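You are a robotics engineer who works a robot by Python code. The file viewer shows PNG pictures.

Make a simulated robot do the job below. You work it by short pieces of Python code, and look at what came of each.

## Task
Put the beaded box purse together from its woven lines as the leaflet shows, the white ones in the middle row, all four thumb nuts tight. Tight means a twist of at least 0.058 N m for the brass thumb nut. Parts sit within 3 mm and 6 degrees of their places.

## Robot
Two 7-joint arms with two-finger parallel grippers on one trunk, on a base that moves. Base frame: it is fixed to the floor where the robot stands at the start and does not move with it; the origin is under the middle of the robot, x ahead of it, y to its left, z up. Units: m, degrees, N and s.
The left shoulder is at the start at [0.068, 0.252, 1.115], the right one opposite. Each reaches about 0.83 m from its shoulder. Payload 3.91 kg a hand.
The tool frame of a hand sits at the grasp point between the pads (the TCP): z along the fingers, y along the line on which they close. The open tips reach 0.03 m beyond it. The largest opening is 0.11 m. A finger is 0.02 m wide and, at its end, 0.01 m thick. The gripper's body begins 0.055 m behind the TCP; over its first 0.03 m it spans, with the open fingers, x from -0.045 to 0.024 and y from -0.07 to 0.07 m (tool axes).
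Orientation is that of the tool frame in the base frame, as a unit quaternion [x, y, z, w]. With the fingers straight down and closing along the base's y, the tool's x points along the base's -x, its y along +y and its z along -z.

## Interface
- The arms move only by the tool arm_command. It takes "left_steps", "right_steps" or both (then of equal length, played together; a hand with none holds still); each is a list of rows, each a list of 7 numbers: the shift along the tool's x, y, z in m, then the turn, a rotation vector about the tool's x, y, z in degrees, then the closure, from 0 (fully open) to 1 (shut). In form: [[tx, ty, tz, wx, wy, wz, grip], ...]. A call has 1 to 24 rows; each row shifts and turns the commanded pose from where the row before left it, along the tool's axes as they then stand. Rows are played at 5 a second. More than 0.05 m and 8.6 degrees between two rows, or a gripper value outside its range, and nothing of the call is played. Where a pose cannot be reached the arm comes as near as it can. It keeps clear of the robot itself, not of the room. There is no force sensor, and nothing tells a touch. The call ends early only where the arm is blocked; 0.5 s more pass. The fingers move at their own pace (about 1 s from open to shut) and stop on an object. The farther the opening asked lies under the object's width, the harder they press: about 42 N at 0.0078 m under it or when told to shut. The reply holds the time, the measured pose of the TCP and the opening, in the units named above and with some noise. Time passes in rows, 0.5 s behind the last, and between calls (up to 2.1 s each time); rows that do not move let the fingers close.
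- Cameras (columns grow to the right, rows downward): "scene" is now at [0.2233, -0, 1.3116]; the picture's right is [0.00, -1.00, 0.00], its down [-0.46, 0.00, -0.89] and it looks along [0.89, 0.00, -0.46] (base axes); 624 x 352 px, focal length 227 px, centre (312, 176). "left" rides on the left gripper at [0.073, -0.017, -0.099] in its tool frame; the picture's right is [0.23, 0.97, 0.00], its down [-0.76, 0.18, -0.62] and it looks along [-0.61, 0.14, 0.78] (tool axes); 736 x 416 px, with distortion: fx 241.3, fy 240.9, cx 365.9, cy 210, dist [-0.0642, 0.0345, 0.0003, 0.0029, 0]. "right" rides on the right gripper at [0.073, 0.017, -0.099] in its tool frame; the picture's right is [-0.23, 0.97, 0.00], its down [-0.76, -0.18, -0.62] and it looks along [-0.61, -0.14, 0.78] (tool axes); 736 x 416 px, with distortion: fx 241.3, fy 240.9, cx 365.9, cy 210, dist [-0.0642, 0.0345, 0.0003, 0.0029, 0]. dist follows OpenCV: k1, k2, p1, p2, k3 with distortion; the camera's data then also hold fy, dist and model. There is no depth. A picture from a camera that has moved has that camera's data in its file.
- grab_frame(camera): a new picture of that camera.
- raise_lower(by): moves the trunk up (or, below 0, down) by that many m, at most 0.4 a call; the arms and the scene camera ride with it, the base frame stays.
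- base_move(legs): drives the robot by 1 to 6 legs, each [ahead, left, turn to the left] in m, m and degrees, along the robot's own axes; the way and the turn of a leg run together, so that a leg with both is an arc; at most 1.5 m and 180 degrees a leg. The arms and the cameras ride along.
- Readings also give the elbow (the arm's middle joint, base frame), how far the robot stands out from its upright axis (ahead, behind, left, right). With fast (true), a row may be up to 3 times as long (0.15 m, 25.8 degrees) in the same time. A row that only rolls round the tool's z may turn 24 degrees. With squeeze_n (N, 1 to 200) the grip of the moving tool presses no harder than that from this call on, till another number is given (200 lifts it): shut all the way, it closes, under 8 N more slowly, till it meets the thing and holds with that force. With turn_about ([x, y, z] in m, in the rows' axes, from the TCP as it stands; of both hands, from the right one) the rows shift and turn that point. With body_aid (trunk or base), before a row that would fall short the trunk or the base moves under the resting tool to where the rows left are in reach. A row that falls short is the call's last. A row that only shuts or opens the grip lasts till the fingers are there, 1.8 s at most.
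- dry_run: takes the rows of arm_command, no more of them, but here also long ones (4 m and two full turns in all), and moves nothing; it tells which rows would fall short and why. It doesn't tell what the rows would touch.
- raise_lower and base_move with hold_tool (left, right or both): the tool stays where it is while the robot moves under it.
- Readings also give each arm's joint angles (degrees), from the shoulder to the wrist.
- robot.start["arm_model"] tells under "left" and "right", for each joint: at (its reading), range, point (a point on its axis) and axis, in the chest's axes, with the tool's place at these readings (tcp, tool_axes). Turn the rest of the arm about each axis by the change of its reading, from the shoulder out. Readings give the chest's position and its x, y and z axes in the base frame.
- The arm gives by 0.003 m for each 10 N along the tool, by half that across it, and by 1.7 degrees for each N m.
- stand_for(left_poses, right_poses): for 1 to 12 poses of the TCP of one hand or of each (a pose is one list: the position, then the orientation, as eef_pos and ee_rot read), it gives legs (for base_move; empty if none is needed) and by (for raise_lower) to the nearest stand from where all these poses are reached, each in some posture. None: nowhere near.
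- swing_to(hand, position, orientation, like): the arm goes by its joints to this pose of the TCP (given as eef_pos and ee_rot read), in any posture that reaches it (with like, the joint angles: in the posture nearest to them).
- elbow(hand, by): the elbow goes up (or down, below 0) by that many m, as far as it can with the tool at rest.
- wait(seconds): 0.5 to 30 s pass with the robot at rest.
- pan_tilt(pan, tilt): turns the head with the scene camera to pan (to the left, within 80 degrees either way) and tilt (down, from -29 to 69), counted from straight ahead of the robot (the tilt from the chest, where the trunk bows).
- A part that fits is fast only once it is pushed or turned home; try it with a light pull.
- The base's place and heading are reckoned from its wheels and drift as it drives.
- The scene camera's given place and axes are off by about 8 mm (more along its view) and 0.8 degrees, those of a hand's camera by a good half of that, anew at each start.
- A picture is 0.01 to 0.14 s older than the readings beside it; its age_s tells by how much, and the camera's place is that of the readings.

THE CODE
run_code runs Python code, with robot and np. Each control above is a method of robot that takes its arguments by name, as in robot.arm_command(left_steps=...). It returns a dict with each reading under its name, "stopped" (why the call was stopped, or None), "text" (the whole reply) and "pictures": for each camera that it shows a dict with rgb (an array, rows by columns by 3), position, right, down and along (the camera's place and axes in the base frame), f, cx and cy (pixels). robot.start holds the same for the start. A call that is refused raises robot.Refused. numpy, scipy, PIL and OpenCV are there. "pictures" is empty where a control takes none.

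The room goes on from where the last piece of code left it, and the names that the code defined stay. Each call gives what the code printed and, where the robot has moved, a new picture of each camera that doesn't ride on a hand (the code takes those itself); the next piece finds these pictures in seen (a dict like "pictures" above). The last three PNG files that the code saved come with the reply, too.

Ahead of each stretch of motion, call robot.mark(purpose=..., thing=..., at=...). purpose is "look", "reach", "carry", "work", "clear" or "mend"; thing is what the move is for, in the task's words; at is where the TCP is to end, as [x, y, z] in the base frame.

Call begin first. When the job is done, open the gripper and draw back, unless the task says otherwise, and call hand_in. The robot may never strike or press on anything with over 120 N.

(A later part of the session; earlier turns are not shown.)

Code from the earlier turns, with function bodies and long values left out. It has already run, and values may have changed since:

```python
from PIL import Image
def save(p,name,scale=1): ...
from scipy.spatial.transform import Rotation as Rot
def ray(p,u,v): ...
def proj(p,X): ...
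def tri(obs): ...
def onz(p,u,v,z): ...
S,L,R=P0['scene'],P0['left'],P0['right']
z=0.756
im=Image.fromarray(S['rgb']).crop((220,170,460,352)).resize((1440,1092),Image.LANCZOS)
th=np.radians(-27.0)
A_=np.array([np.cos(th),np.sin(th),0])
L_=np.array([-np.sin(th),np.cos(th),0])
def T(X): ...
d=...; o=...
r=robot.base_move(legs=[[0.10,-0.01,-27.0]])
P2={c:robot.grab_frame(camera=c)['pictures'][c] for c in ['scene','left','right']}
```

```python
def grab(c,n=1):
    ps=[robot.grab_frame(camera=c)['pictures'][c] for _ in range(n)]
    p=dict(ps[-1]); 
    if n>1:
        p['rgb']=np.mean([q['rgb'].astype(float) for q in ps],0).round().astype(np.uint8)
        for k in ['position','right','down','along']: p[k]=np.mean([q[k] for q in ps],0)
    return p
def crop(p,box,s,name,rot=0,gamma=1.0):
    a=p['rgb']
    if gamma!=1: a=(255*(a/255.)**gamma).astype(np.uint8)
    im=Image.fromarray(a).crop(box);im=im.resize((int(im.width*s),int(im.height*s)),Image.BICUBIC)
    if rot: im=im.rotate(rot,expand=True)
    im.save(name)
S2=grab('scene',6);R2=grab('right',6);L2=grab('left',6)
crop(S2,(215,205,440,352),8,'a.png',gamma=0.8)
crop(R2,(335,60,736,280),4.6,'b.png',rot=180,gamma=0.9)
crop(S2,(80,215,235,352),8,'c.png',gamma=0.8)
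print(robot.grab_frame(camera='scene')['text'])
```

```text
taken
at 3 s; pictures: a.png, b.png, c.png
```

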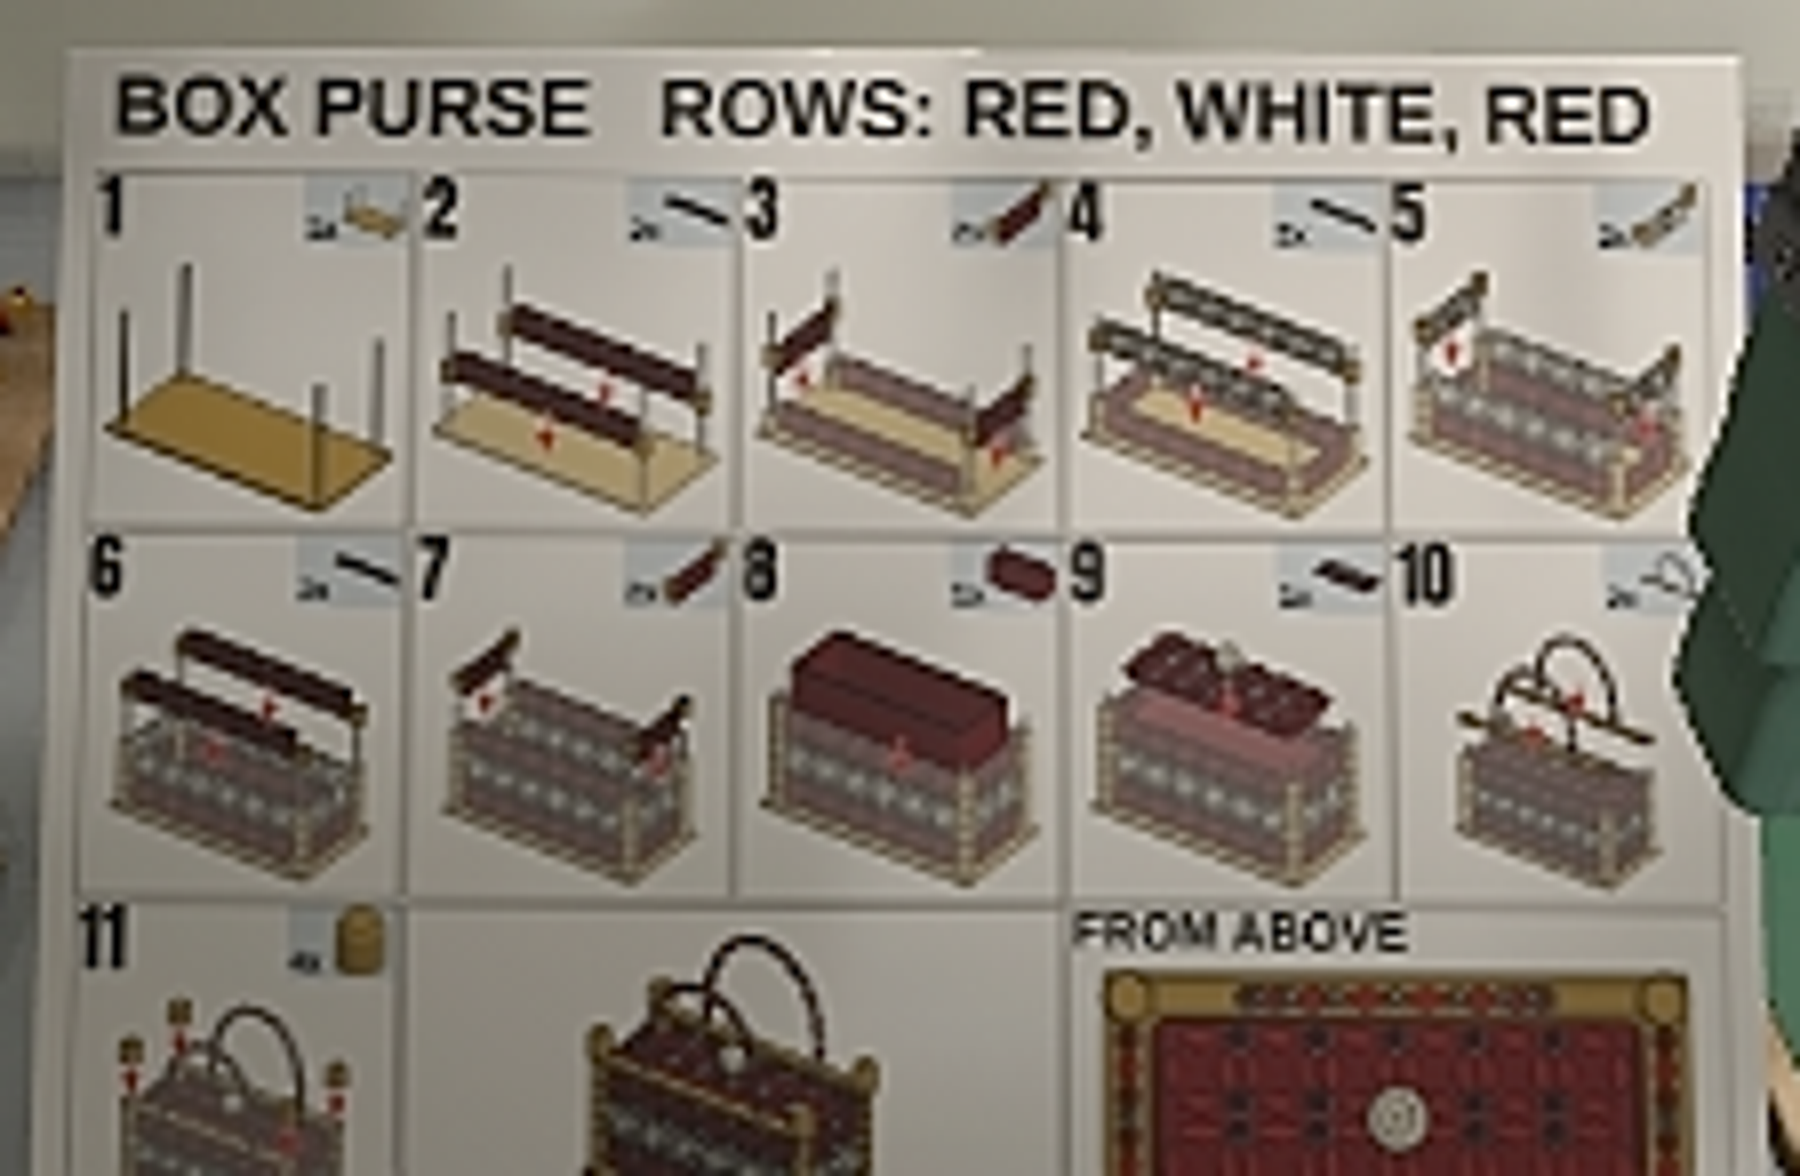

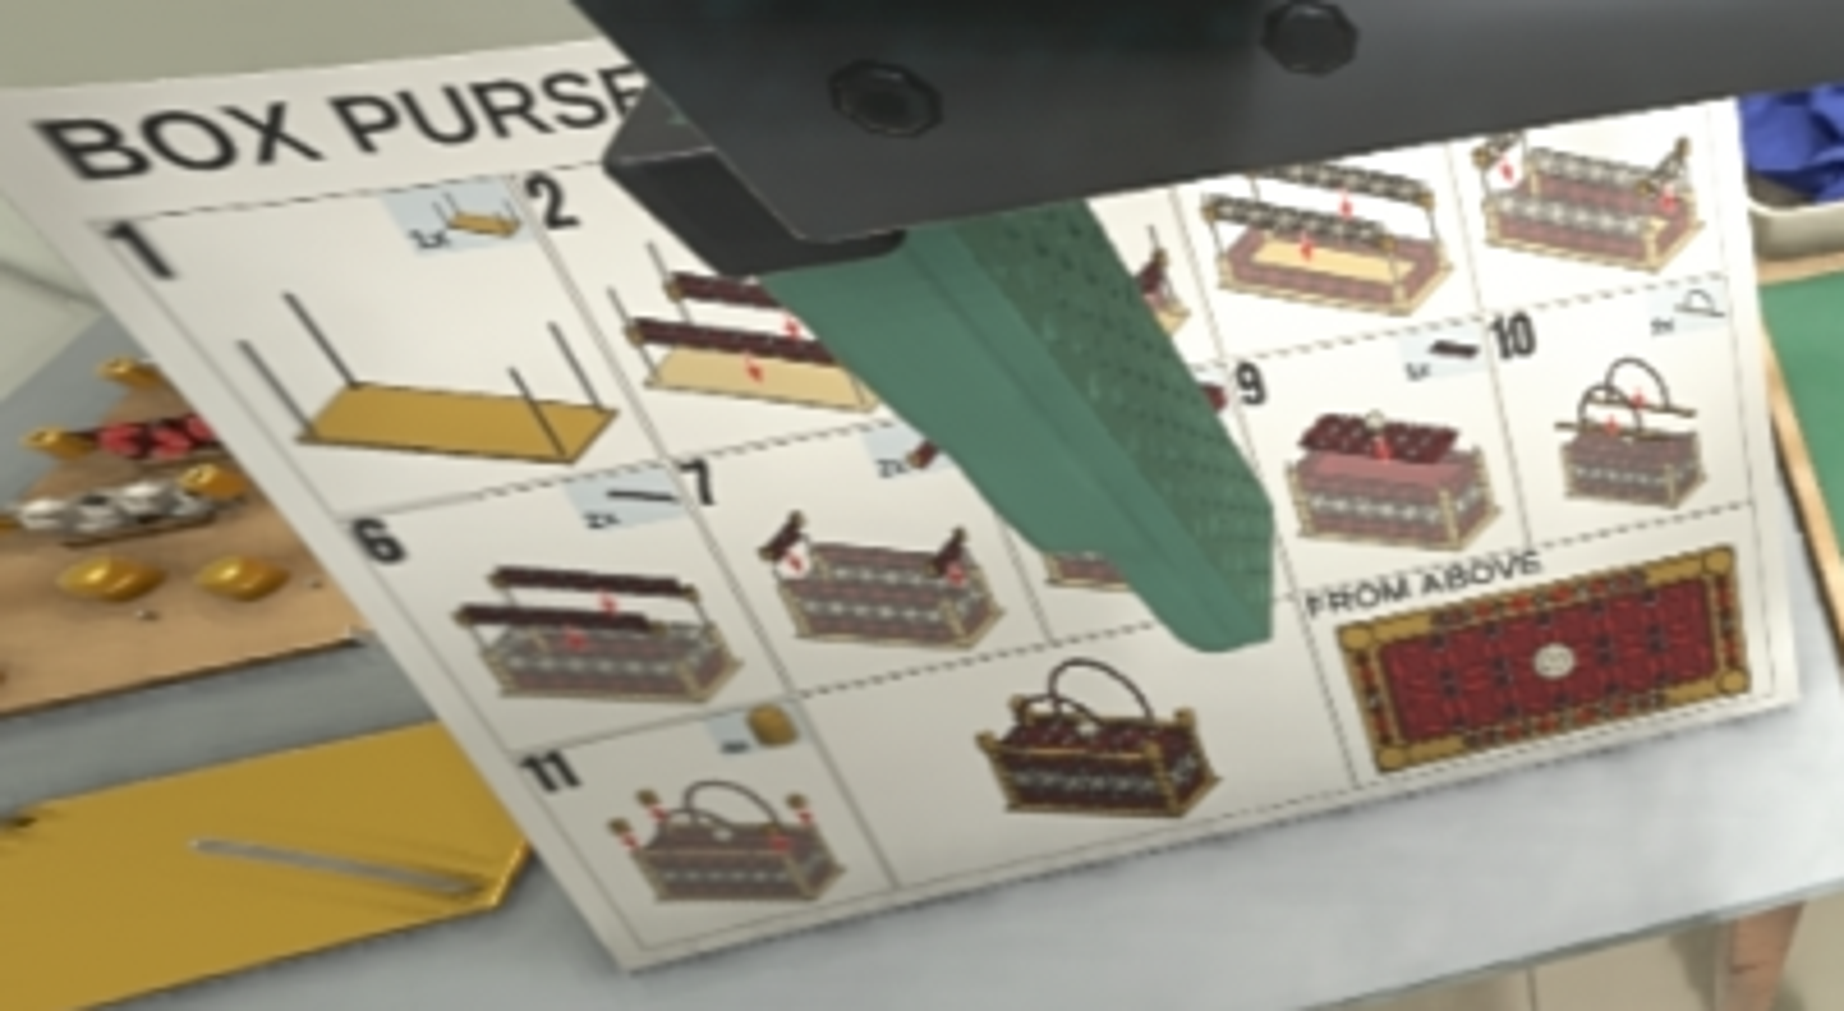

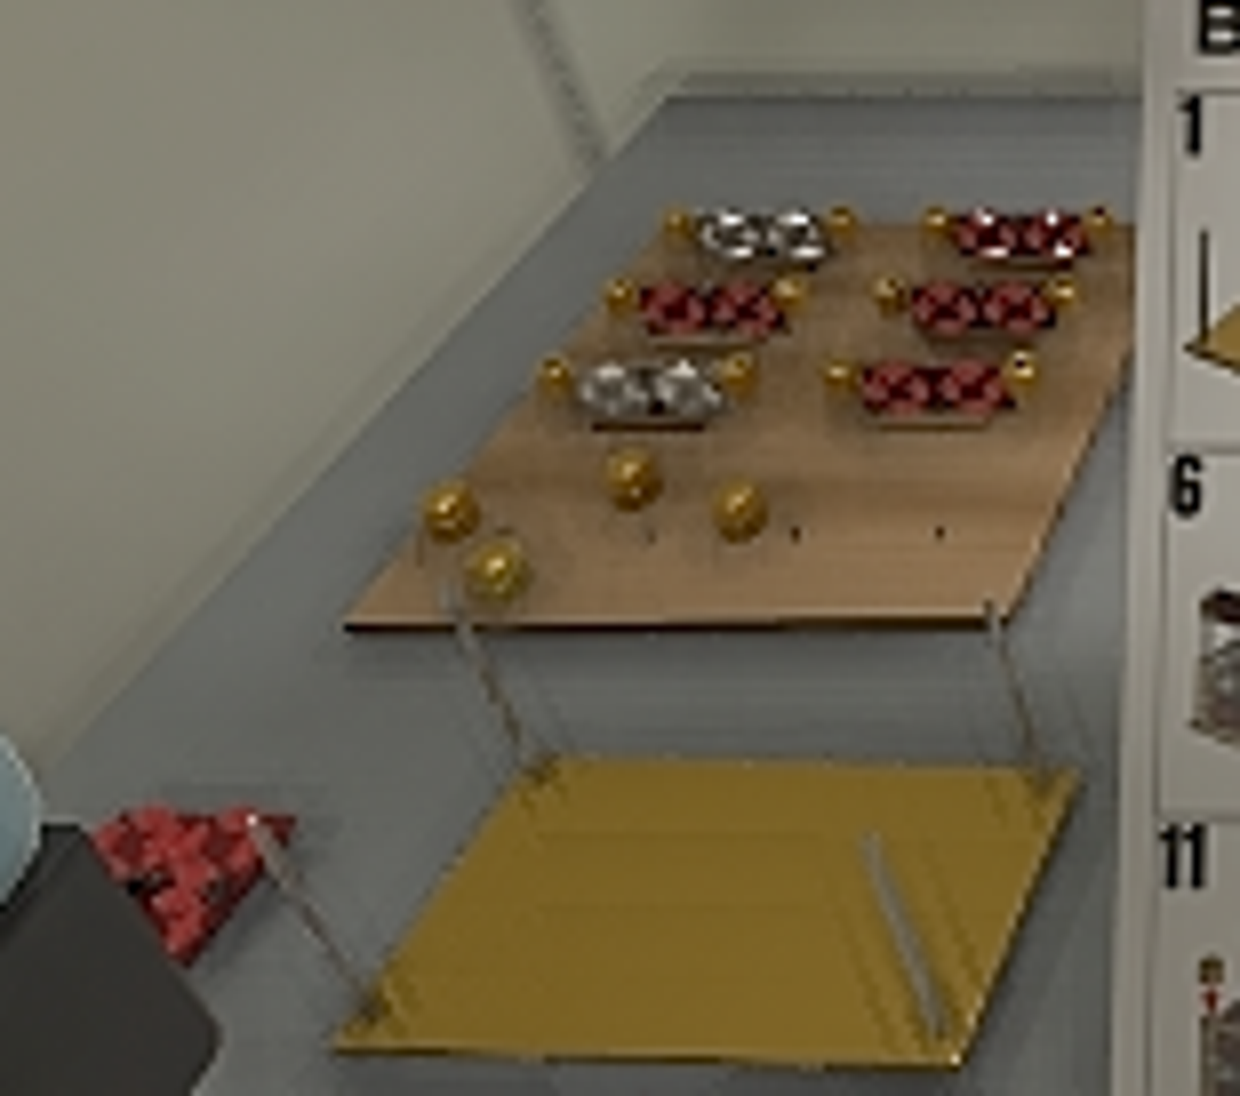

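```python
AM=robot.start['arm_model']
def rotm(ax,deg):
    ax=np.array(ax,float);ax/=np.linalg.norm(ax);t=np.radians(deg)
    K=np.array([[0,-ax[2],ax[1]],[ax[2],0,-ax[0]],[-ax[1],ax[0],0]])
    return np.eye(3)+np.sin(t)*K+(1-np.cos(t))*K@K
def fk(hand,q):
    m=AM[hand];Rm=np.eye(3);t=np.zeros(3);pts=[];axs=[]
    for i in range(7):
        p=np.array(m['point'][i]);ax=np.array(m['axis'][i])
        pts.append(Rm@p+t);axs.append(Rm@ax/np.linalg.norm(ax))
        Ri=rotm(ax,q[i]-m['at'][i]);t=t+Rm@(p-Ri@p);Rm=Rm@Ri
    return Rm@np.array(m['tcp'])+t,Rm@np.array(m['tool_axes']).T,np.array(pts),np.array(axs)
for h in ['left','right']:
    X,Rt,pts,axs=fk(h,[0,0,0,0,0,0,0]);print(h,X,'\n',Rt,'\n',pts,'\n',axs)
C=np.array(r['chest axes']).T;cp=np.array(r['chest position'])
X,Rt,pts,axs=fk('left',r['left_joint angles']);print(cp+C@X,r['left_eef_pos'],cp+C@pts[3],r['left_elbow'],cp+C@pts[1])
```

```text
left [ 0.0201  0.252  -0.8301] 
 [[-1.     -0.0001  0.0001]
 [-0.0001  1.      0.0001]
 [-0.0001  0.0001 -1.    ]] 
 [[ 0.02    0.182   0.    ]
 [ 0.02    0.252   0.    ]
 [ 0.02    0.252  -0.0998]
 [ 0.05    0.252  -0.3328]
 [ 0.02    0.252  -0.4312]
 [ 0.02    0.252  -0.6401]
 [ 0.02    0.252  -0.695 ]] 
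 [[ 0.     -1.      0.    ]
 [ 1.      0.      0.0001]
 [-0.0001 -0.      1.    ]
 [ 0.     -1.     -0.    ]
 [-0.0001 -0.      1.    ]
 [ 0.0001 -1.     -0.0001]
 [-0.0001 -0.0001  1.    ]]
right [ 0.02   -0.2521 -0.8299] 
 [[-1.     -0.     -0.0001]
 [ 0.      1.     -0.0001]
 [ 0.0001 -0.0002 -1.    ]] 
 [[ 0.02   -0.182   0.    ]
 [ 0.02   -0.252   0.    ]
 [ 0.02   -0.252  -0.0998]
 [ 0.05   -0.252  -0.3328]
 [ 0.0199 -0.252  -0.4311]
 [ 0.02   -0.2521 -0.6399]
 [ 0.02   -0.2521 -0.695 ]] 
 [[ 0.     -1.      0.    ]
 [-1.      0.     -0.    ]
 [ 0.0001 -0.0001 -1.    ]
 [-0.     -1.      0.    ]
 [-0.0001 -0.     -1.    ]
 [-0.0001 -1.      0.0001]
 [-0.0001 -0.0001 -1.    ]]
[ 0.389  -0.0259  1.1381] [0.3895, -0.0262, 1.1385] [0.559  0.2241 1.2637] [0.5592, 0.2207, 1.2647] [0.2668 0.1605 1.1144]
at 3 s; pictures: none, as the robot has not moved
```

```python
print('leaf BL',[T(x) if i==0 else x for i,x in enumerate(tri([(R2,1199/2,137/2),(L2,723/2,355/2)]))])
print('leaf BR',[T(x) if i==0 else x for i,x in enumerate(tri([(R2,690/2,254/2),(L2,317/2,280/2)]))])
print('leaf TR',[T(x) if i==0 else x for i,x in enumerate(tri([(S2,1298/3,636/3),(L2,127/2,598/2)]))])
print('leaf "1"',[T(x) if i==0 else x for i,x in enumerate(tri([(S2,678/3,680/3),(R2,1428/2,463/2)]))])
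print('leaf TL',[T(x) if i==0 else x for i,x in enumerate(tri([(S2,670/3,633/3),(S,1123/3,561/3)]))])
print('base FR',[T(x) if i==0 else x for i,x in enumerate(tri([(S2,599/3,1044/3),(L2,757/2,391/2),(R2,1256/2,165/2)]))])
print('table FR',[T(x) if i==0 else x for i,x in enumerate(tri([(L2,278/2,205/2),(R2,647/2,182/2)]))])
for n,(p,u,v) in {'baseFL':(S2,365/3,1038/3),'baseFR':(S2,599/3,1044/3),'baseBR':(S2,645/3,934/3),'baseBL':(S2,445/3,929/3),
  'baseFR_L':(L2,757/2,391/2),'baseBR_L':(L2,741/2,443/2),'baseBL_L':(L2,866/2,464/2),'tray2':(L2,734/2,497/2),'green':(R2,586/2,-3/2),'tfl':(L2,1040/2,367/2)}.items():
    print(n,T(onz(p,u,v,0.758)))
print('green leg',T(onz(R2,675/2,55/2,0)),'leg',T(onz(R2,715/2,108/2,0)),T(onz(R2,1068/2,20/2,0)))
print('robot',T([0.0953,-0.0284,0]))
for u in range(0,736,100): print(u,T(onz(R2,u,0,0.0)),T(onz(R2,u,0,0.3)),T(onz(R2,u,0,0.7)))
```

```text
leaf BL [array([0.5565, 0.1857, 0.7766]), [np.float64(0.0014680654966283803), np.float64(0.0014680654966283454)]]
leaf BR [array([ 0.552 , -0.2381,  0.7805]), [np.float64(0.004247589441351636), np.float64(0.0042475894413515685)]]
leaf TR [array([ 0.6858, -0.2287,  1.0474]), [np.float64(0.005617147920994973), np.float64(0.005617147920995031)]]
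leaf "1" [array([0.6999, 0.1873, 1.0022]), [np.float64(0.003962184910890476), np.float64(0.003962184910890511)]]
leaf TL [array([0.6958, 0.1848, 1.038 ]), [np.float64(0.00237550733540466), np.float64(0.0023755073354048196)]]
base FR [array([0.5858, 0.2356, 0.7817]), [np.float64(0.009942028877775028), np.float64(0.007110043428297973), np.float64(0.0041754332405843355)]]
table FR [array([ 0.4852, -0.2568,  0.7727]), [np.float64(0.004479531832360824), np.float64(0.004479531832360938)]]
baseFL [0.5941 0.4216 0.758 ]
baseFR [0.5883 0.2503 0.758 ]
baseBR [0.6685 0.2468 0.758 ]
baseBL [0.6747 0.4145 0.758 ]
baseFR_L [0.6099 0.2391 0.758 ]
baseBR_L [0.6963 0.2393 0.758 ]
baseBL_L [0.6967 0.4165 0.758 ]
tray2 [0.8013 0.2532 0.758 ]
green [ 0.3536 -0.2624  0.758 ]
tfl [0.5023 0.559  0.758 ]
green leg [ 0.3942 -0.2825  0.    ] leg [ 0.5048 -0.227   0.    ] [0.53   0.4839 0.    ]
robot [0.0978 0.018  0.    ]
0 [ 0.0743 -1.4645  0.    ] [ 0.1562 -1.1443  0.3   ] [ 0.2655 -0.7174  0.7   ]
100 [ 0.1148 -1.1372  0.    ] [ 0.1867 -0.8977  0.3   ] [ 0.2827 -0.5784  0.7   ]
200 [ 0.1851 -0.7741 -0.    ] [ 0.2397 -0.6241  0.3   ] [ 0.3126 -0.4241  0.7   ]
300 [ 0.2765 -0.3975  0.    ] [ 0.3086 -0.3404  0.3   ] [ 0.3514 -0.2642  0.7   ]
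400 [ 0.3711 -0.0215  0.    ] [ 0.3799 -0.0571  0.3   ] [ 0.3916 -0.1045  0.7   ]
500 [0.4655 0.3522 0.    ] [0.451  0.2246 0.3   ] [0.4317 0.0543 0.7   ]
600 [0.568  0.7118 0.    ] [0.5283 0.4955 0.3   ] [0.4753 0.2071 0.7   ]
700 [0.6812 1.0336 0.    ] [0.6136 0.7379 0.3   ] [0.5234 0.3438 0.7   ]
at 3 s; pictures: none, as the robot has not moved
```

```python
SH={'left':np.array([0.02,0.252,0]),'right':np.array([0.02,-0.252,0])}
AX={'left':[[0,-1,0],[1,0,0],[0,0,1],[0,-1,0],[0,0,1],[0,-1,0],[0,0,1]],'right':[[0,-1,0],[-1,0,0],[0,0,-1],[0,-1,0],[0,0,-1],[0,-1,0],[0,0,-1]]}
RNG=np.array(AM['left']['range'])
R0=np.diag([-1.,1,-1])
E0=np.array([0.03,0,-0.3328]);F0=np.array([-0.03,0,-0.3072])
def fk2(hand,q):
    a=AX[hand];R3=rotm(a[0],q[0])@rotm(a[1],q[1])@rotm(a[2],q[2]);E=SH[hand]+R3@E0
    R4=R3@rotm(a[3],q[3]);W=E+R4@F0;R7=R4@rotm(a[4],q[4])@rotm(a[5],q[5])@rotm(a[6],q[6])
    return W+R7@np.array([0,0,-0.19]),R7@R0,E,W
from scipy.optimize import brentq
def wrap(a): return (a+180)%360-180
def ik_all(hand,X,Rt,n=72):
    # chest frame; all swivel angles
    s=1 if hand=='left' else -1
    W=X-0.19*Rt[:,2];d=W-SH[hand];D=np.linalg.norm(d)
    f=lambda q4:np.linalg.norm(E0+rotm([0,-1,0],q4)@F0)-D
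    if f(11)<0 or f(144)>0: return []
    q4=brentq(f,11,144);Ry=rotm([0,-1,0],q4);w0=E0+Ry@F0
    Ra=Rot.align_vectors([d],[w0])[0].as_matrix();out=[]
    for psi in np.arange(n)*360/n:
        R3=rotm(d,psi)@Ra
        e=Rot.from_matrix(R3).as_euler('YXZ',degrees=True)
        R47=(R3@Ry).T@Rt@R0.T
        g=Rot.from_matrix(R47).as_euler('ZYZ',degrees=True)
        for e_ in [e,[e[0]+180,180-e[1],e[2]+180]]:
            for g_ in [g,[g[0]+180,-g[1],g[2]+180]]:
                q=wrap(np.array([-e_[0],s*e_[1],s*e_[2],q4,s*g_[0],-g_[1],s*g_[2]]))
                if np.all(q>=RNG[:,0]) and np.all(q<=RNG[:,1]): out.append((q,SH[hand]+R3@E0,W))
    return out
def Rz(d): return rotm([0,0,1],d)
def Rdown(yaw): return Rz(yaw)@R0   # yaw 0: camera on the near side; +90: camera on the right; -90: camera on the left
Cp=rotm([0,1,0],28.63)
def chestT(a,l,h,dz=0):
    return Rz(h)@np.array([0.052,0,1.124+dz])+np.array([a,l,0]),Rz(h)@Cp
def leafdist(P):
    # distance from the leaflet rectangle (table axes)
    o=np.array([0.55,-0.245,0.765]);u=np.array([0,1.,0]);v=np.array([0.148,0,0.278]);hv=np.linalg.norm(v);v=v/hv
    d=np.atleast_2d(P)-o;c=o+np.outer(np.clip(d@u,0,0.433),u)+np.outer(np.clip(d@v,0,hv),v)
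    return np.linalg.norm(np.atleast_2d(P)-c,axis=1)
def evalpose(hand,stand,X,yaw):
    c,C=chestT(*stand);res=[]
    for q,E,W in ik_all(hand,C.T@(np.array(X)-c),C.T@Rdown(yaw),36):
        E=c+C@E;W=c+C@W;seg=np.linspace(E,W,8);Sg=np.linspace(c+C@SH[hand],E,8)
        cl=min(leafdist(seg).min()-0.05,leafdist(Sg).min()-0.06,0.60-E[1]-0.07)
        res.append((cl,np.min(np.minimum(q-RNG[:,0],RNG[:,1]-q)),q,E))
    return res
tg={'base':([0.64,0.33,0.80],[90,-90,0,180]),'baseHi':([0.64,0.33,0.92],[90,-90,0,180]),'t1far':([0.885,0.45,0.79],[90,-90]),'t2a':([0.88,0.19,0.79],[0,180]),'t2b':([0.88,0.08,0.79],[0,180]),'t2c':([0.88,-0.03,0.79],[0,180])}
for stand in [(0.22,0.05,0,0),(0.26,0.08,0,0),(0.26,0.08,-15,0),(0.26,0.08,0,0.1)]:
    print('stand',stand)
    for n,(X,ys) in tg.items():
        for y in ys:
            res=[x for x in evalpose('left',stand,X,y) if x[1]>4]
            if not res: print('  ',n,y,'none');continue
            b=max(res,key=lambda x:min(x[0],0.06)+x[1]*1e-3)
            print('  ',n,y,len(res),'cl %.3f lim %.0f'%b[:2],b[2].round(0),b[3].round(2))
```

```text
stand (0.22, 0.05, 0, 0)
   base 90 24 cl 0.018 lim 9 [-33. 138.  28. 120.  89. -43. 157.] [0.53 0.51 1.21]
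   base -90 24 cl 0.018 lim 9 [-33. 138.  28. 120.  89. -43. -23.] [0.53 0.51 1.21]
   base 0 24 cl 0.018 lim 9 [-33. 138.  28. 120.  89. -43.  67.] [0.53 0.51 1.21]
   base 180 24 cl 0.018 lim 9 [ -33.  138.   28.  120.   89.  -43. -113.] [0.53 0.51 1.21]
   baseHi 90 20 cl 0.015 lim 9 [-11. 138.  25. 125. 110. -51. 145.] [0.47 0.51 1.29]
   baseHi -90 20 cl 0.015 lim 9 [-11. 138.  25. 125. 110. -51. -35.] [0.47 0.51 1.29]
   baseHi 0 20 cl 0.015 lim 9 [-11. 138.  25. 125. 110. -51.  55.] [0.47 0.51 1.29]
   baseHi 180 20 cl 0.015 lim 9 [ -11.  138.   25.  125.  110.  -51. -125.] [0.47 0.51 1.29]
   t1far 90 52 cl 0.085 lim 33 [104.  30. -83.  35.  83. -79.  95.] [0.58 0.44 1.04]
   t1far -90 52 cl 0.085 lim 33 [104.  30. -83.  35.  83. -79. -85.] [0.58 0.44 1.04]
   t2a 0 29 cl 0.043 lim 34 [106.  11. -90.  44.  83. -79.  34.] [0.61 0.33 1.04]
   t2a 180 27 cl 0.043 lim 34 [106.  11. -90.  44. -97.  79.  34.] [0.61 0.33 1.04]
   t2b 0 none
   t2b 180 none
   t2c 0 none
   t2c 180 none
stand (0.26, 0.08, 0, 0)
   base 90 17 cl -0.011 lim 8 [ -35.  139.   31.  128. -100.   46.  -10.] [0.57 0.54 1.21]
   base -90 17 cl -0.011 lim 8 [-35. 139.  31. 128.  80. -46. -10.] [0.57 0.54 1.21]
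   base 0 20 cl -0.011 lim 8 [-35. 139.  31. 128.  80. -46.  80.] [0.57 0.54 1.21]
   base 180 20 cl -0.011 lim 8 [ -35.  139.   31.  128.   80.  -46. -100.] [0.57 0.54 1.21]
   baseHi 90 20 cl -0.016 lim 10 [-12. 137.  30. 133. 104. -52. 157.] [0.52 0.55 1.29]
   baseHi -90 20 cl -0.016 lim 10 [-12. 137.  30. 133. 104. -52. -23.] [0.52 0.55 1.29]
   baseHi 0 20 cl -0.016 lim 10 [-12. 137.  30. 133. 104. -52.  67.] [0.52 0.55 1.29]
   baseHi 180 20 cl -0.016 lim 10 [ -12.  137.   30.  133.  104.  -52. -113.] [0.52 0.55 1.29]
   t1far 90 52 cl 0.062 lim 13 [  83.   -8.   42.   60.  142.  102. -121.] [0.61 0.31 0.94]
   t1far -90 52 cl 0.062 lim 13 [ 83.  -8.  42.  60. 142. 102.  59.] [0.61 0.31 0.94]
   t2a 0 28 cl 0.075 lim 37 [109.  14. -99.  60.  88. -76.  47.] [0.65 0.39 1.06]
   t2a 180 27 cl 0.075 lim 37 [ 109.   14.  -99.   60.   88.  -76. -133.] [0.65 0.39 1.06]
   t2b 0 27 cl -0.007 lim 18 [101.  -5. -79.  41.  69. -85.  45.] [0.64 0.28 1.02]
   t2b 180 27 cl -0.007 lim 18 [ 101.   -5.  -79.   41.   69.  -85. -135.] [0.64 0.28 1.02]
   t2c 0 none
   t2c 180 none
stand (0.26, 0.08, -15, 0)
   base 90 18 cl 0.071 lim 4 [ -17.  140.   -4.  140.   61.  -27. -166.] [0.65 0.46 1.27]
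   base -90 18 cl 0.071 lim 4 [-17. 140.  -4. 140.  61. -27.  14.] [0.65 0.46 1.27]
   base 0 22 cl 0.071 lim 4 [-17. 140.  -4. 140.  61. -27. 104.] [0.65 0.46 1.27]
   base 180 22 cl 0.071 lim 4 [-17. 140.  -4. 140.  61. -27. -76.] [0.65 0.46 1.27]
   baseHi 90 none
   baseHi -90 none
   baseHi 0 none
   baseHi 180 none
   t1far 90 52 cl 0.079 lim 15 [ 130.    4.  132.   79. -114.  -52.   35.] [0.72 0.26 1.16]
   t1far -90 52 cl 0.079 lim 15 [ 130.    4.  132.   79. -114.  -52. -145.] [0.72 0.26 1.16]
   t2a 0 22 cl 0.099 lim 42 [ 113.   40. -105.   83.   88.  -71.   59.] [0.7  0.42 1.08]
   t2a 180 22 cl 0.099 lim 42 [ 113.   40. -105.   83.   88.  -71. -121.] [0.7  0.42 1.08]
   t2b 0 22 cl 0.049 lim 43 [ 113.   24. -104.   72.   90.  -72.   64.] [0.72 0.33 1.07]
   t2b 180 22 cl 0.049 lim 43 [ 113.   24. -104.   72.   90.  -72. -116.] [0.72 0.33 1.07]
   t2c 0 27 cl 0.007 lim 16 [ 121.   -1. -131.   49.  121.  -62.   57.] [0.71 0.19 1.11]
   t2c 180 27 cl 0.007 lim 16 [ 121.   -1. -131.   49.  121.  -62. -123.] [0.71 0.19 1.11]
stand (0.26, 0.08, 0, 0.1)
   base 90 21 cl 0.071 lim 5 [  31.   24.  -18.  118. -155.  110.  -62.] [0.37 0.46 0.91]
   base -90 21 cl 0.071 lim 5 [  31.   24.  -18.  118. -155.  110.  118.] [0.37 0.46 0.91]
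   base 0 24 cl 0.071 lim 5 [  31.   24.  -18.  118. -155.  110. -152.] [0.37 0.46 0.91]
   base 180 24 cl 0.071 lim 5 [  31.   24.  -18.  118. -155.  110.   28.] [0.37 0.46 0.91]
   baseHi 90 19 cl -0.012 lim 9 [-31. 138.  31. 130. -96.  47. -12.] [0.57 0.54 1.32]
   baseHi -90 19 cl -0.012 lim 9 [-31. 138.  31. 130.  84. -47. -12.] [0.57 0.54 1.32]
   baseHi 0 20 cl -0.012 lim 9 [-31. 138.  31. 130.  84. -47.  78.] [0.57 0.54 1.32]
   baseHi 180 20 cl -0.012 lim 9 [ -31.  138.   31.  130.   84.  -47. -102.] [0.57 0.54 1.32]
   t1far 90 52 cl 0.057 lim 36 [ 83.  29. -54.  45.  57. -79.  99.] [0.59 0.47 1.05]
   t1far -90 52 cl 0.057 lim 36 [ 83.  29. -54.  45.  57. -79. -81.] [0.59 0.47 1.05]
   t2a 0 28 cl 0.053 lim 31 [  99.    8. -100.   45.   85.  -68.   40.] [0.64 0.35 1.1 ]
   t2a 180 27 cl 0.053 lim 31 [  99.    8. -100.   45.   85.  -68. -140.] [0.64 0.35 1.1 ]
   t2b 0 none
   t2b 180 none
   t2c 0 none
   t2c 180 none
at 3 s; pictures: none, as the robot has not moved
```

```python
from scipy.spatial.transform import Slerp
MT=Rz(-27.0)   # table axes -> base frame
def B(X): return MT@np.array(X,float)
ST={'r':r}
GR={'left':0.0,'right':0.0}
def pose(hand='left',rr=None):
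    rr=rr or ST['r']
    return MT.T@np.array(rr[hand+'_eef_pos']),MT.T@Rot.from_quat(rr[hand+'_ee_rot']).as_matrix()
def yawof(Rt): 
    M=Rt@R0.T;return np.degrees(np.arctan2(M[1,0]-M[0,1],M[0,0]+M[1,1]))
def tiltof(Rt): return np.degrees(Rt[:2,2])
def show(hand='left'):
    rr=ST['r'];X,Rt=pose(hand)
    print('t %.1f'%rr['time'],hand,X,'yaw %.2f'%yawof(Rt),'tilt',tiltof(Rt).round(2),'w',rr[hand+'_width'],'q',rr[hand+'_joint angles'],'elb',T(rr[hand+'_elbow']).round(3),'stop',rr['stopped'],{k:v for k,v in rr.items() if k not in robot.start})
def rows_from(poses,start,grips):
    X,Rt=start;rows=[]
    for (X2,R2),g in zip(poses,grips):
        rows.append([float(x) for x in list(Rt.T@(X2-X))+list(Rot.from_matrix(Rt.T@R2).as_rotvec(degrees=True))+[g]]);X,Rt=X2,R2
    return rows
def path(start,wps,v=0.04,w=7.5,blend=0.03,roll=20.):
    # wps: list of (X,R); corners rounded, speed eased at both ends
    P=[start]+[(np.array(X,float),Rr) for X,Rr in wps];dX=[];dR=[]
    for (Xa,Ra),(Xb,Rb) in zip(P[:-1],P[1:]):
        rv=Rot.from_matrix(Ra.T@Rb).as_rotvec(degrees=True)
        c=max(np.linalg.norm(Xb-Xa)/v,np.linalg.norm(rv)/w,1e-3);m=max(2,int(np.ceil(c*20)))
        for k in range(1,m+1):
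            dX.append(Xa+(Xb-Xa)*k/m);dR.append(Ra@Rot.from_rotvec(rv*k/m,degrees=True).as_matrix())
    dX=np.array([P[0][0]]+dX);dR=Rot.from_matrix([P[0][1]]+dR)
    if blend>0 and len(wps)>1:
        k=max(1,int(blend/v*20));pad=np.vstack([2*dX[0]-dX[k:0:-1],dX,2*dX[-1]-dX[-2:-k-2:-1]]) if len(dX)>k+1 else None
        if pad is not None: dX=np.stack([np.convolve(pad[:,i],np.ones(2*k+1)/(2*k+1),'valid') for i in range(3)],1)
    ds=np.maximum(np.linalg.norm(np.diff(dX,axis=0),axis=1)/v,np.degrees((dR[:-1].inv()*dR[1:]).magnitude())/w)+1e-9
    s=np.r_[0,np.cumsum(ds)];Ls=s[-1]
    n=int(np.ceil(Ls+(1.0 if Ls>1.5 else 0)-1e-6));n=max(n,1)
    wt=np.ones(n)
    if n>=3: wt[0]=0.55;wt[-1]=0.45
    u=np.cumsum(wt)/wt.sum()*Ls;u[-1]=Ls
    sl=Slerp(s,dR)
    return [(np.array([np.interp(x,s,dX[:,i]) for i in range(3)]),sl([min(x,Ls)])[0].as_matrix()) for x in u]
def play(rows,hand='left',**kw):
    for i in range(0,len(rows),24):
        rr=robot.arm_command(**{hand+'_steps':rows[i:i+24]},**kw);ST['r']=rr
        GR[hand]=rows[i:i+24][-1][6]
        if rr['stopped'] or any('short' in k for k in rr): print('!!',rr['text']);break
    return rr
def plan(wps,hand='left',grip=None,start=None,**kw):
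    st=start or pose(hand);ps=path(st,wps,**kw)
    g=GR[hand] if grip is None else grip
    return rows_from(ps,st,[g]*len(ps))
rows=plan([([0.72,0.27,1.11],Rdown(0))])
print(len(rows));d=robot.dry_run(left_steps=rows);print(d['text'],d.keys())
```

```text
11
every row is in reach dict_keys(['stopped', 'text', 'every row is in reach', 'pictures'])
at 3 s; pictures: scene
```

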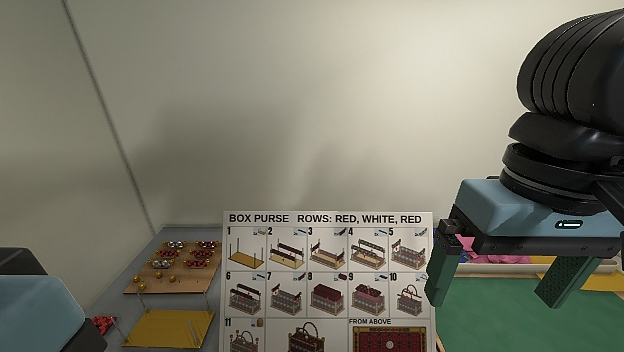

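```python
robot.mark(purpose="reach",thing="long woven lines behind the leaflet",at=list(B([0.72,0.27,1.11])))
play(rows);show()
L3=grab('left',4)
crop(L3,(0,0,736,416),2.5,'a.png',rot=180)
```

```text
t 5.5 left [0.7226 0.2689 1.1102] yaw -0.07 tilt [-0.5   0.12] w 0.1099 q [137.6, 29.4, -91.1, 59.3, -79.7, 105.9, -148.2] elb [0.457 0.398 1.211] stop None {"left joints allow a turn about the tool's z of": [20.0, -330.0]}
at 5 s; pictures: scene, a.png
```

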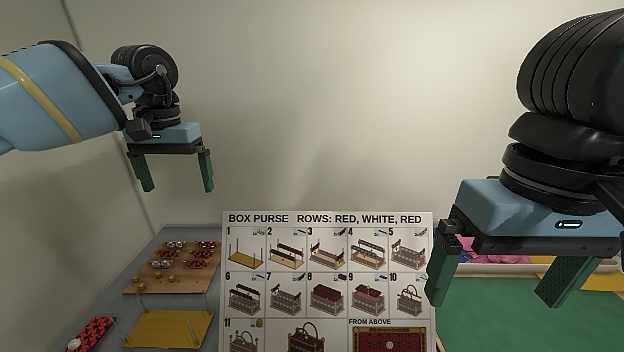

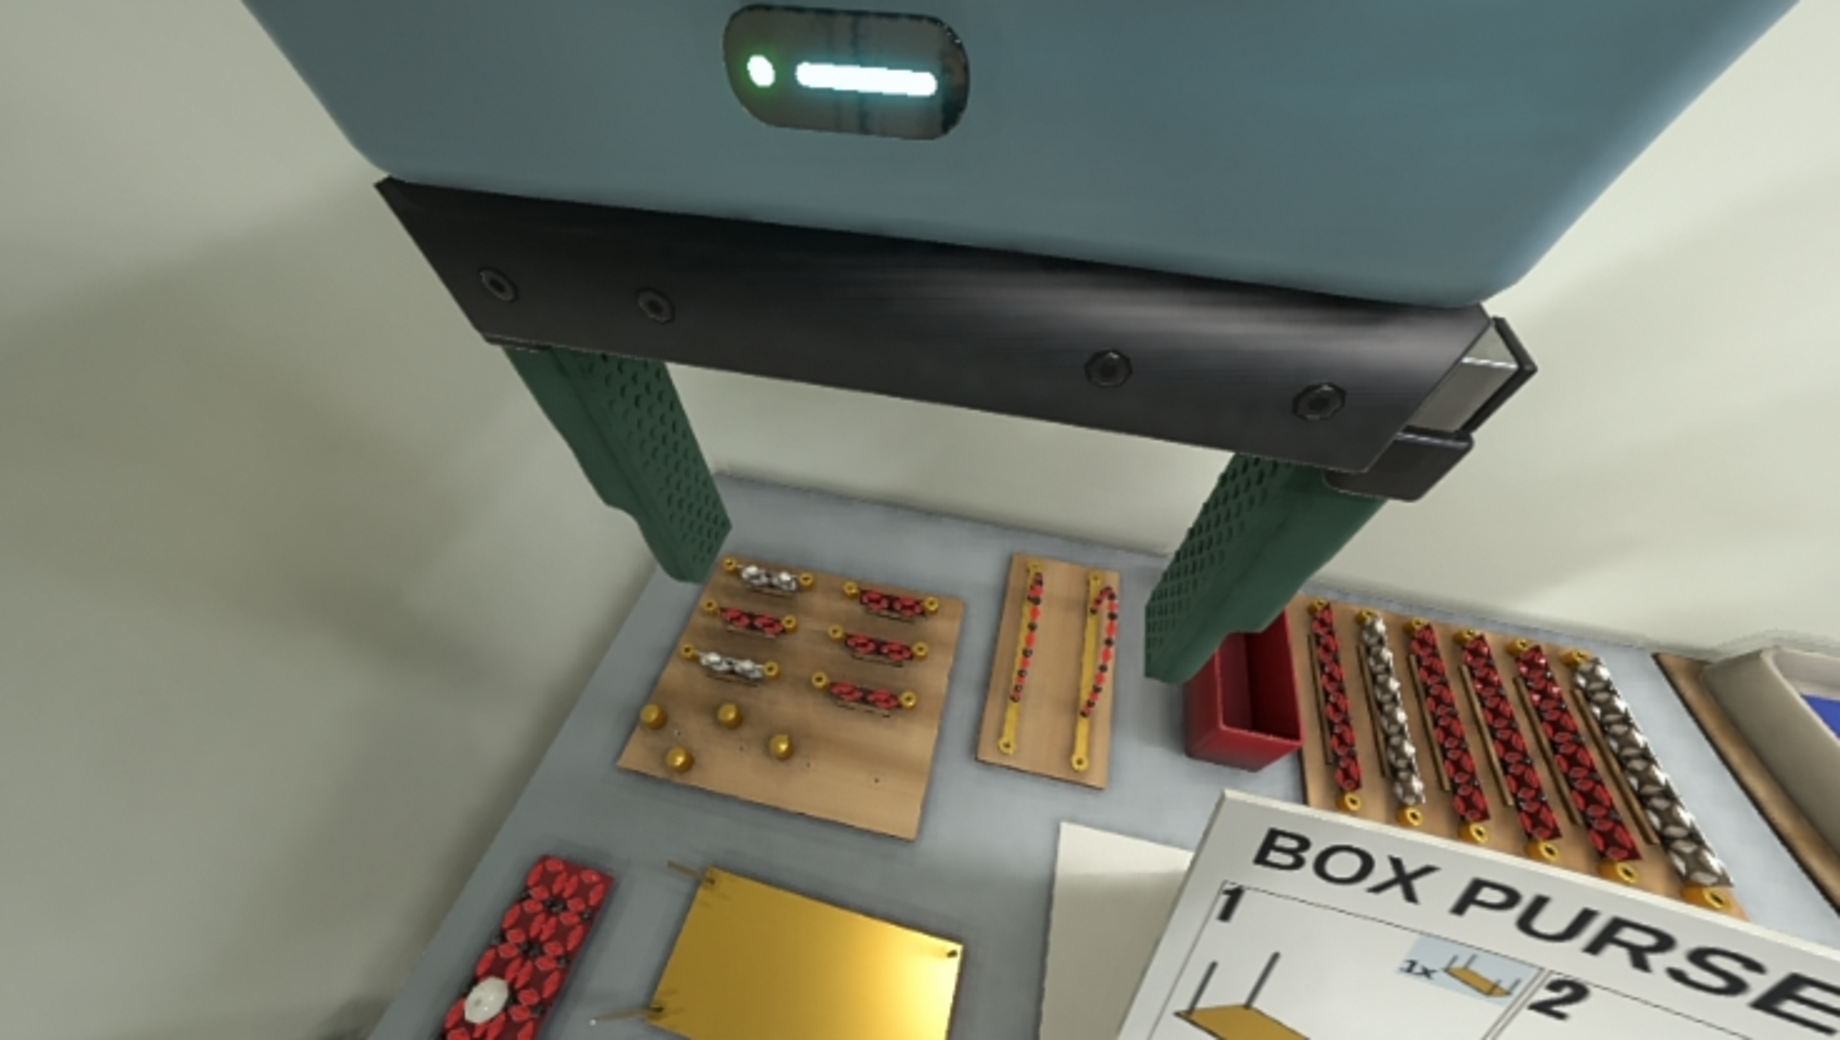

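```python
def pk(x,y,s=2.5): return (736-x/s-0.5,416-y/s-0.5)
S3=grab('scene',4)
print('tray1 FL',[T(x) if i==0 else x for i,x in enumerate(tri([(L3,*pk(617,766)),(S2,370/3-.5,881/3-.5)]))])
print('tray1 FR',[T(x) if i==0 else x for i,x in enumerate(tri([(L3,*pk(915,838)),(S2,618/3-.5,879/3-.5)]))])
print('base BR',[T(x) if i==0 else x for i,x in enumerate(tri([(L3,*pk(963,944)),(S2,645/3-.5,934/3-.5)]))])
print('base BR',[T(x) if i==0 else x for i,x in enumerate(tri([(L3,*pk(963,944)),(L2,741/2-.5,443/2-.5)]))])
print('tray1 FR',[T(x) if i==0 else x for i,x in enumerate(tri([(L3,*pk(915,838)),(L2,763/2-.5,472/2-.5)]))])
print('leaf TL',[T(x) if i==0 else x for i,x in enumerate(tri([(L3,*pk(1227,792)),(S2,670/3-.5,633/3-.5)]))])
zt=0.765
for n,(x,y,zz) in {'h1n':(1007,745,.006),'h1f':(1033,570,.006),'h2n':(1080,763,.006),'h2f':(1095,580,.006),'linerNL':(1188,752,0),'linerNR':(1257,770,0),'linerTopNL':(1223,722,.06),'linerTopNR':(1301,742,.06),
 'l1n':(1351,802,.015),'l1f':(1318,607,.015),'l2n':(1412,817,.015),'l2f':(1366,616,.015),'l3n':(1477,832,.015),'l3f':(1415,626,.015),'l4n':(1547,851,.015),'l4f':(1467,636,.015),'l5n':(1624,872,.015),'l5f':(1520,646,.015),'l6n':(1711,897,.015),'l6f':(1575,656,.015),
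 'foot':(1060,823,0),'s_wn':(730,660,.02),'s_wf':(768,572,.02),'s_rf':(891,597,.02),'lid':(487,1000,.02),'wall':(715,473,0)}.items():
    print(n,T(onz(L3,*pk(x,y),zt+zz)))
crop(L3,(0,30,370,230),5,'a.png',rot=180)
crop(L3,(330,0,600,220),5,'b.png',rot=180)
```

```text
tray1 FL [array([0.7116, 0.4925, 0.7722]), [np.float64(0.004935980951582574), np.float64(0.0049359809515826525)]]
tray1 FR [array([0.7129, 0.2777, 0.7743]), [np.float64(0.006854339237214972), np.float64(0.006854339237214993)]]
base BR [array([0.663 , 0.2359, 0.7756]), [np.float64(0.006676572504653611), np.float64(0.006676572504653613)]]
base BR [array([0.6666, 0.231 , 0.791 ]), [np.float64(0.00038553524718498304), np.float64(0.0003855352471850563)]]
tray1 FR [array([0.7156, 0.2718, 0.7844]), [np.float64(3.751501991534451e-05), np.float64(3.751501991538542e-05)]]
leaf TL [array([0.6996, 0.1841, 1.043 ]), [np.float64(0.00429646029301969), np.float64(0.004296460293019785)]]
h1n [0.7914 0.2226 0.771 ]
h1f [0.9444 0.2225 0.771 ]
h2n [0.79   0.1702 0.771 ]
h2f [0.946  0.1691 0.771 ]
linerNL [0.8163 0.0923 0.765 ]
linerNR [0.8138 0.0434 0.765 ]
linerTopNL [0.8182 0.0903 0.825 ]
linerTopNR [0.8154 0.0415 0.825 ]
l1n [ 0.8001 -0.0105  0.78  ]
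l1f [ 0.954  -0.0133  0.78  ]
l2n [ 0.7993 -0.0485  0.78  ]
l2f [ 0.9538 -0.0515  0.78  ]
l3n [ 0.7994 -0.0871  0.78  ]
l3f [ 0.9528 -0.0893  0.78  ]
l4n [ 0.7983 -0.1252  0.78  ]
l4f [ 0.9525 -0.1283  0.78  ]
l5n [ 0.7979 -0.1632  0.78  ]
l5f [ 0.9523 -0.1663  0.78  ]
l6n [ 0.7975 -0.2009  0.78  ]
l6f [ 0.9526 -0.2037  0.78  ]
foot [0.7491 0.1792 0.765 ]
s_wn [0.8027 0.4371 0.785 ]
s_wf [0.8835 0.4388 0.785 ]
s_rf [0.8835 0.3325 0.785 ]
lid [0.5829 0.4842 0.785 ]
wall [0.9922 0.544  0.765 ]
at 5 s; pictures: a.png, b.png
```

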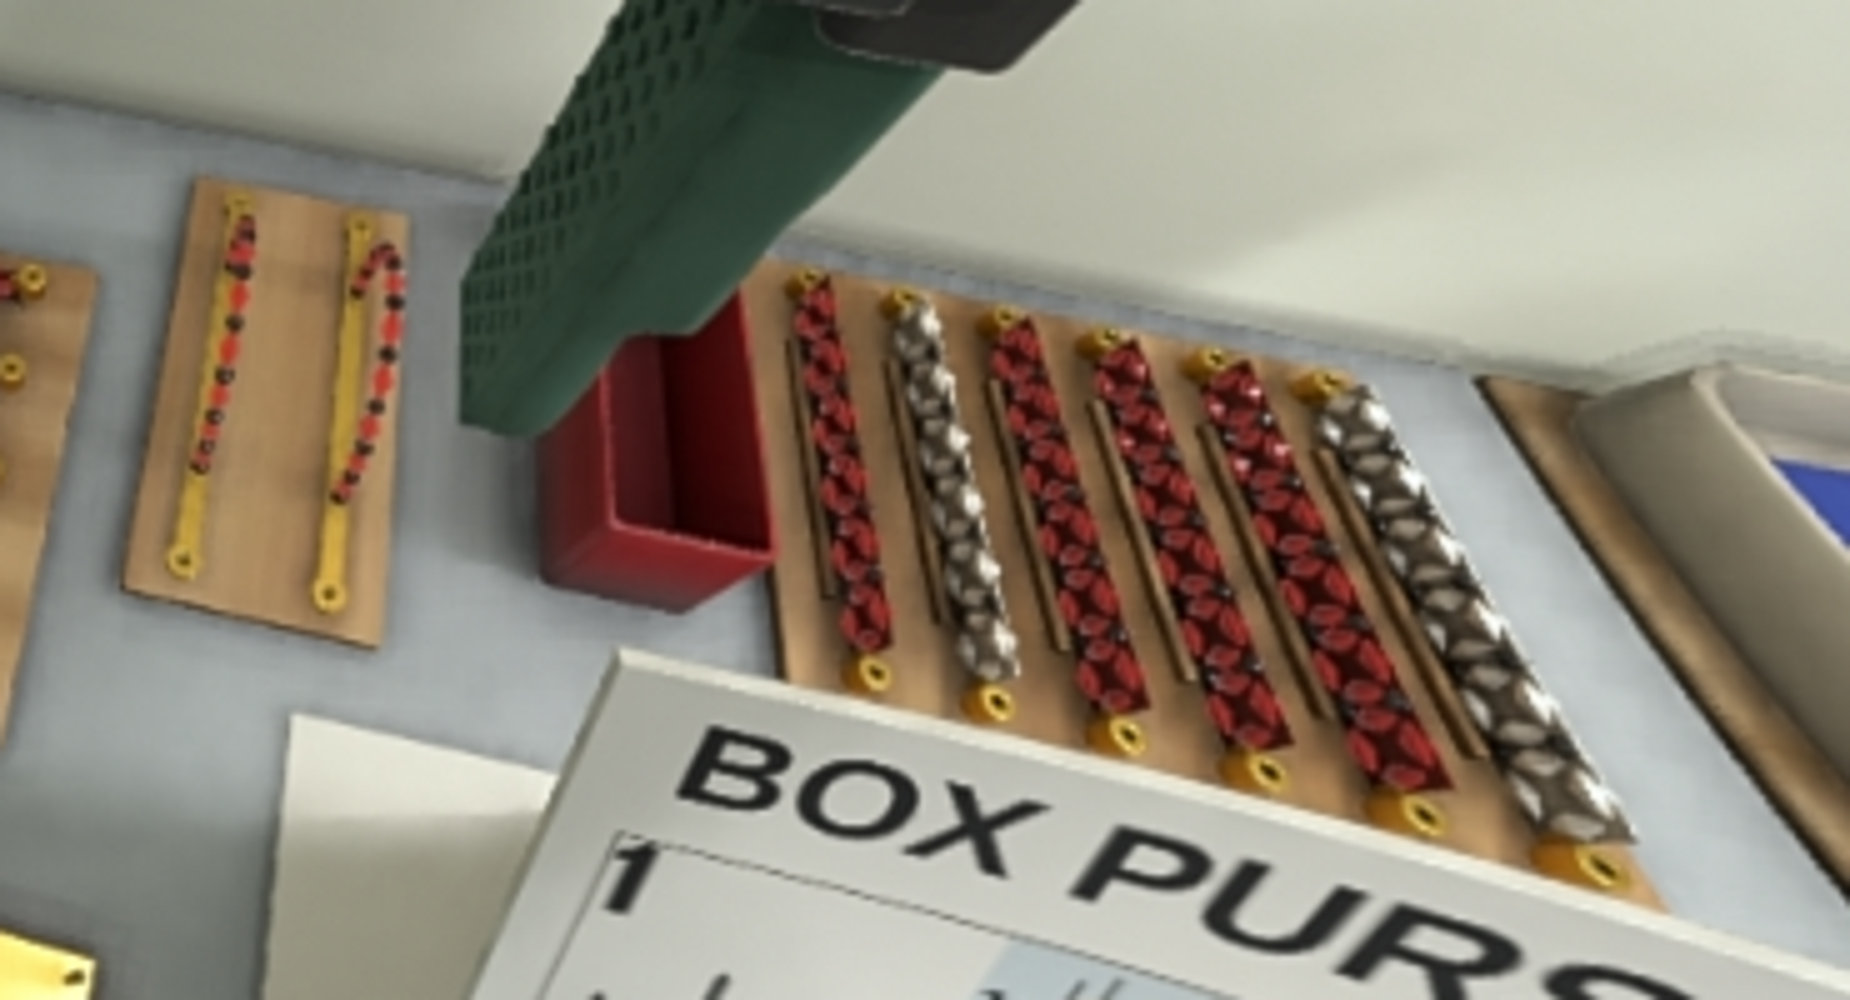

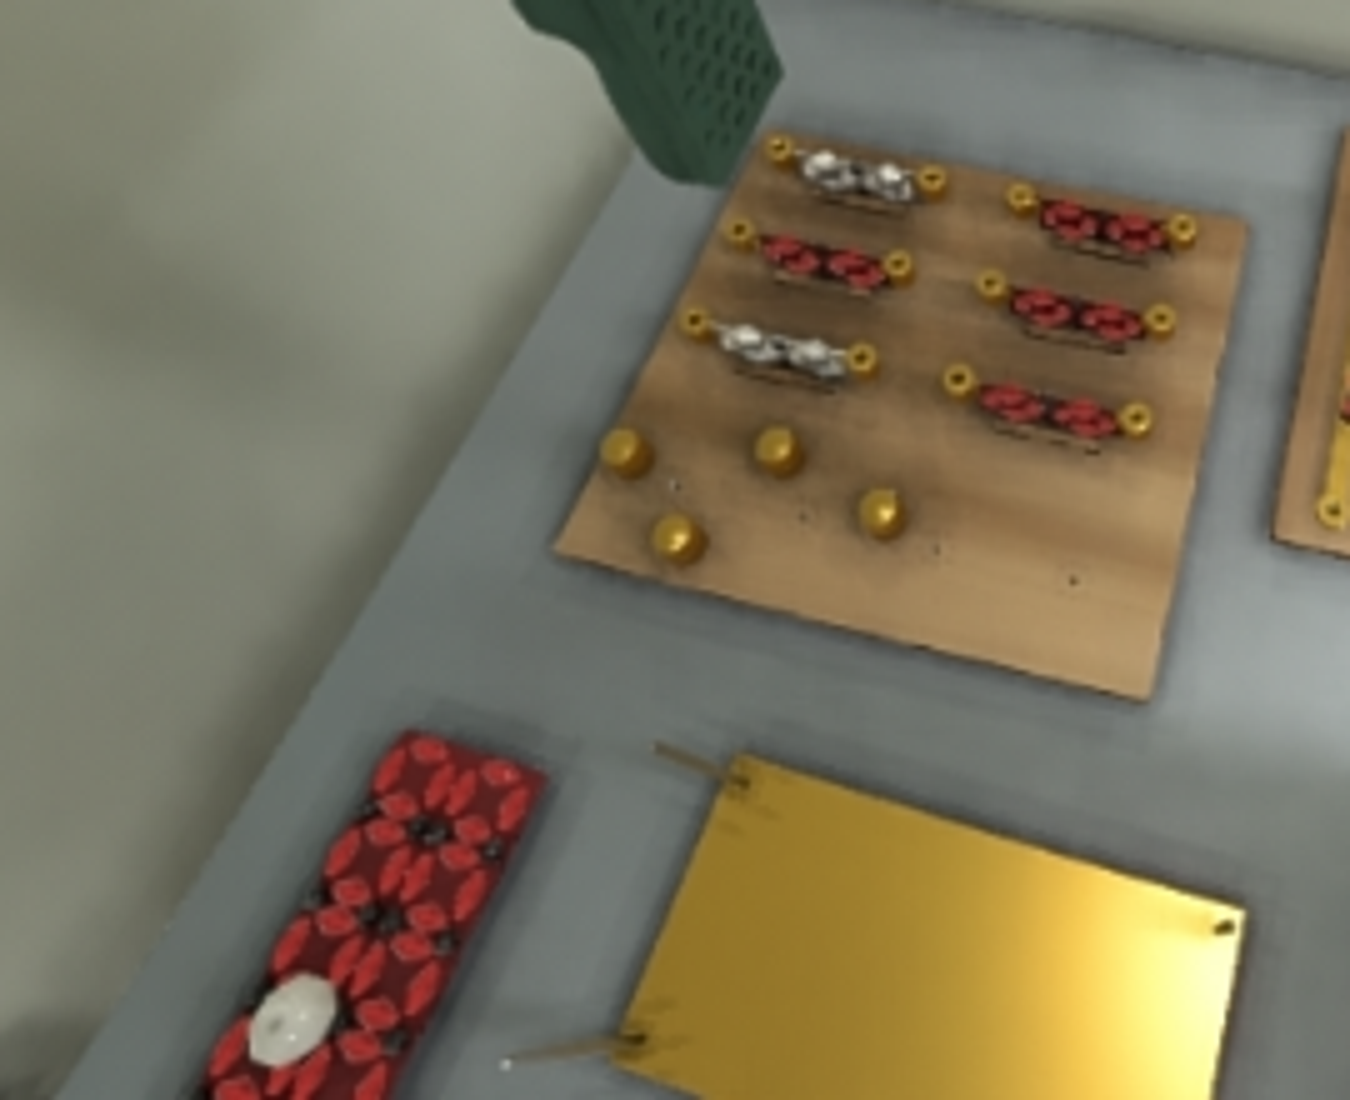

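```python
robot.mark(purpose="look",thing="room between the robot and the table",at=list(B([0.72,0.27,1.11])))
r=robot.pan_tilt(pan=0,tilt=69);ST['r']=r
print(r['head pan, tilt'],r.get('cut short'),r['stands out'])
S4=grab('scene',4);print({k:v for k,v in S4.items() if k!='rgb'})
crop(S4,(0,0,624,352),3,'a.png',gamma=0.8)
```

```text
[0.0, 68.7] None [0.675, 0.298, 0.456, 0.535]
{'position': array([ 0.253 , -0.1167,  1.2506]), 'right': array([-0.465 , -0.8853,  0.    ]), 'down': array([-0.8249,  0.4333, -0.3629]), 'along': array([ 0.3213, -0.1688, -0.9318]), 'f': 226.8, 'cx': 312.0, 'cy': 176.0, 'age_s': 0.037}
at 7 s; pictures: scene, a.png
```

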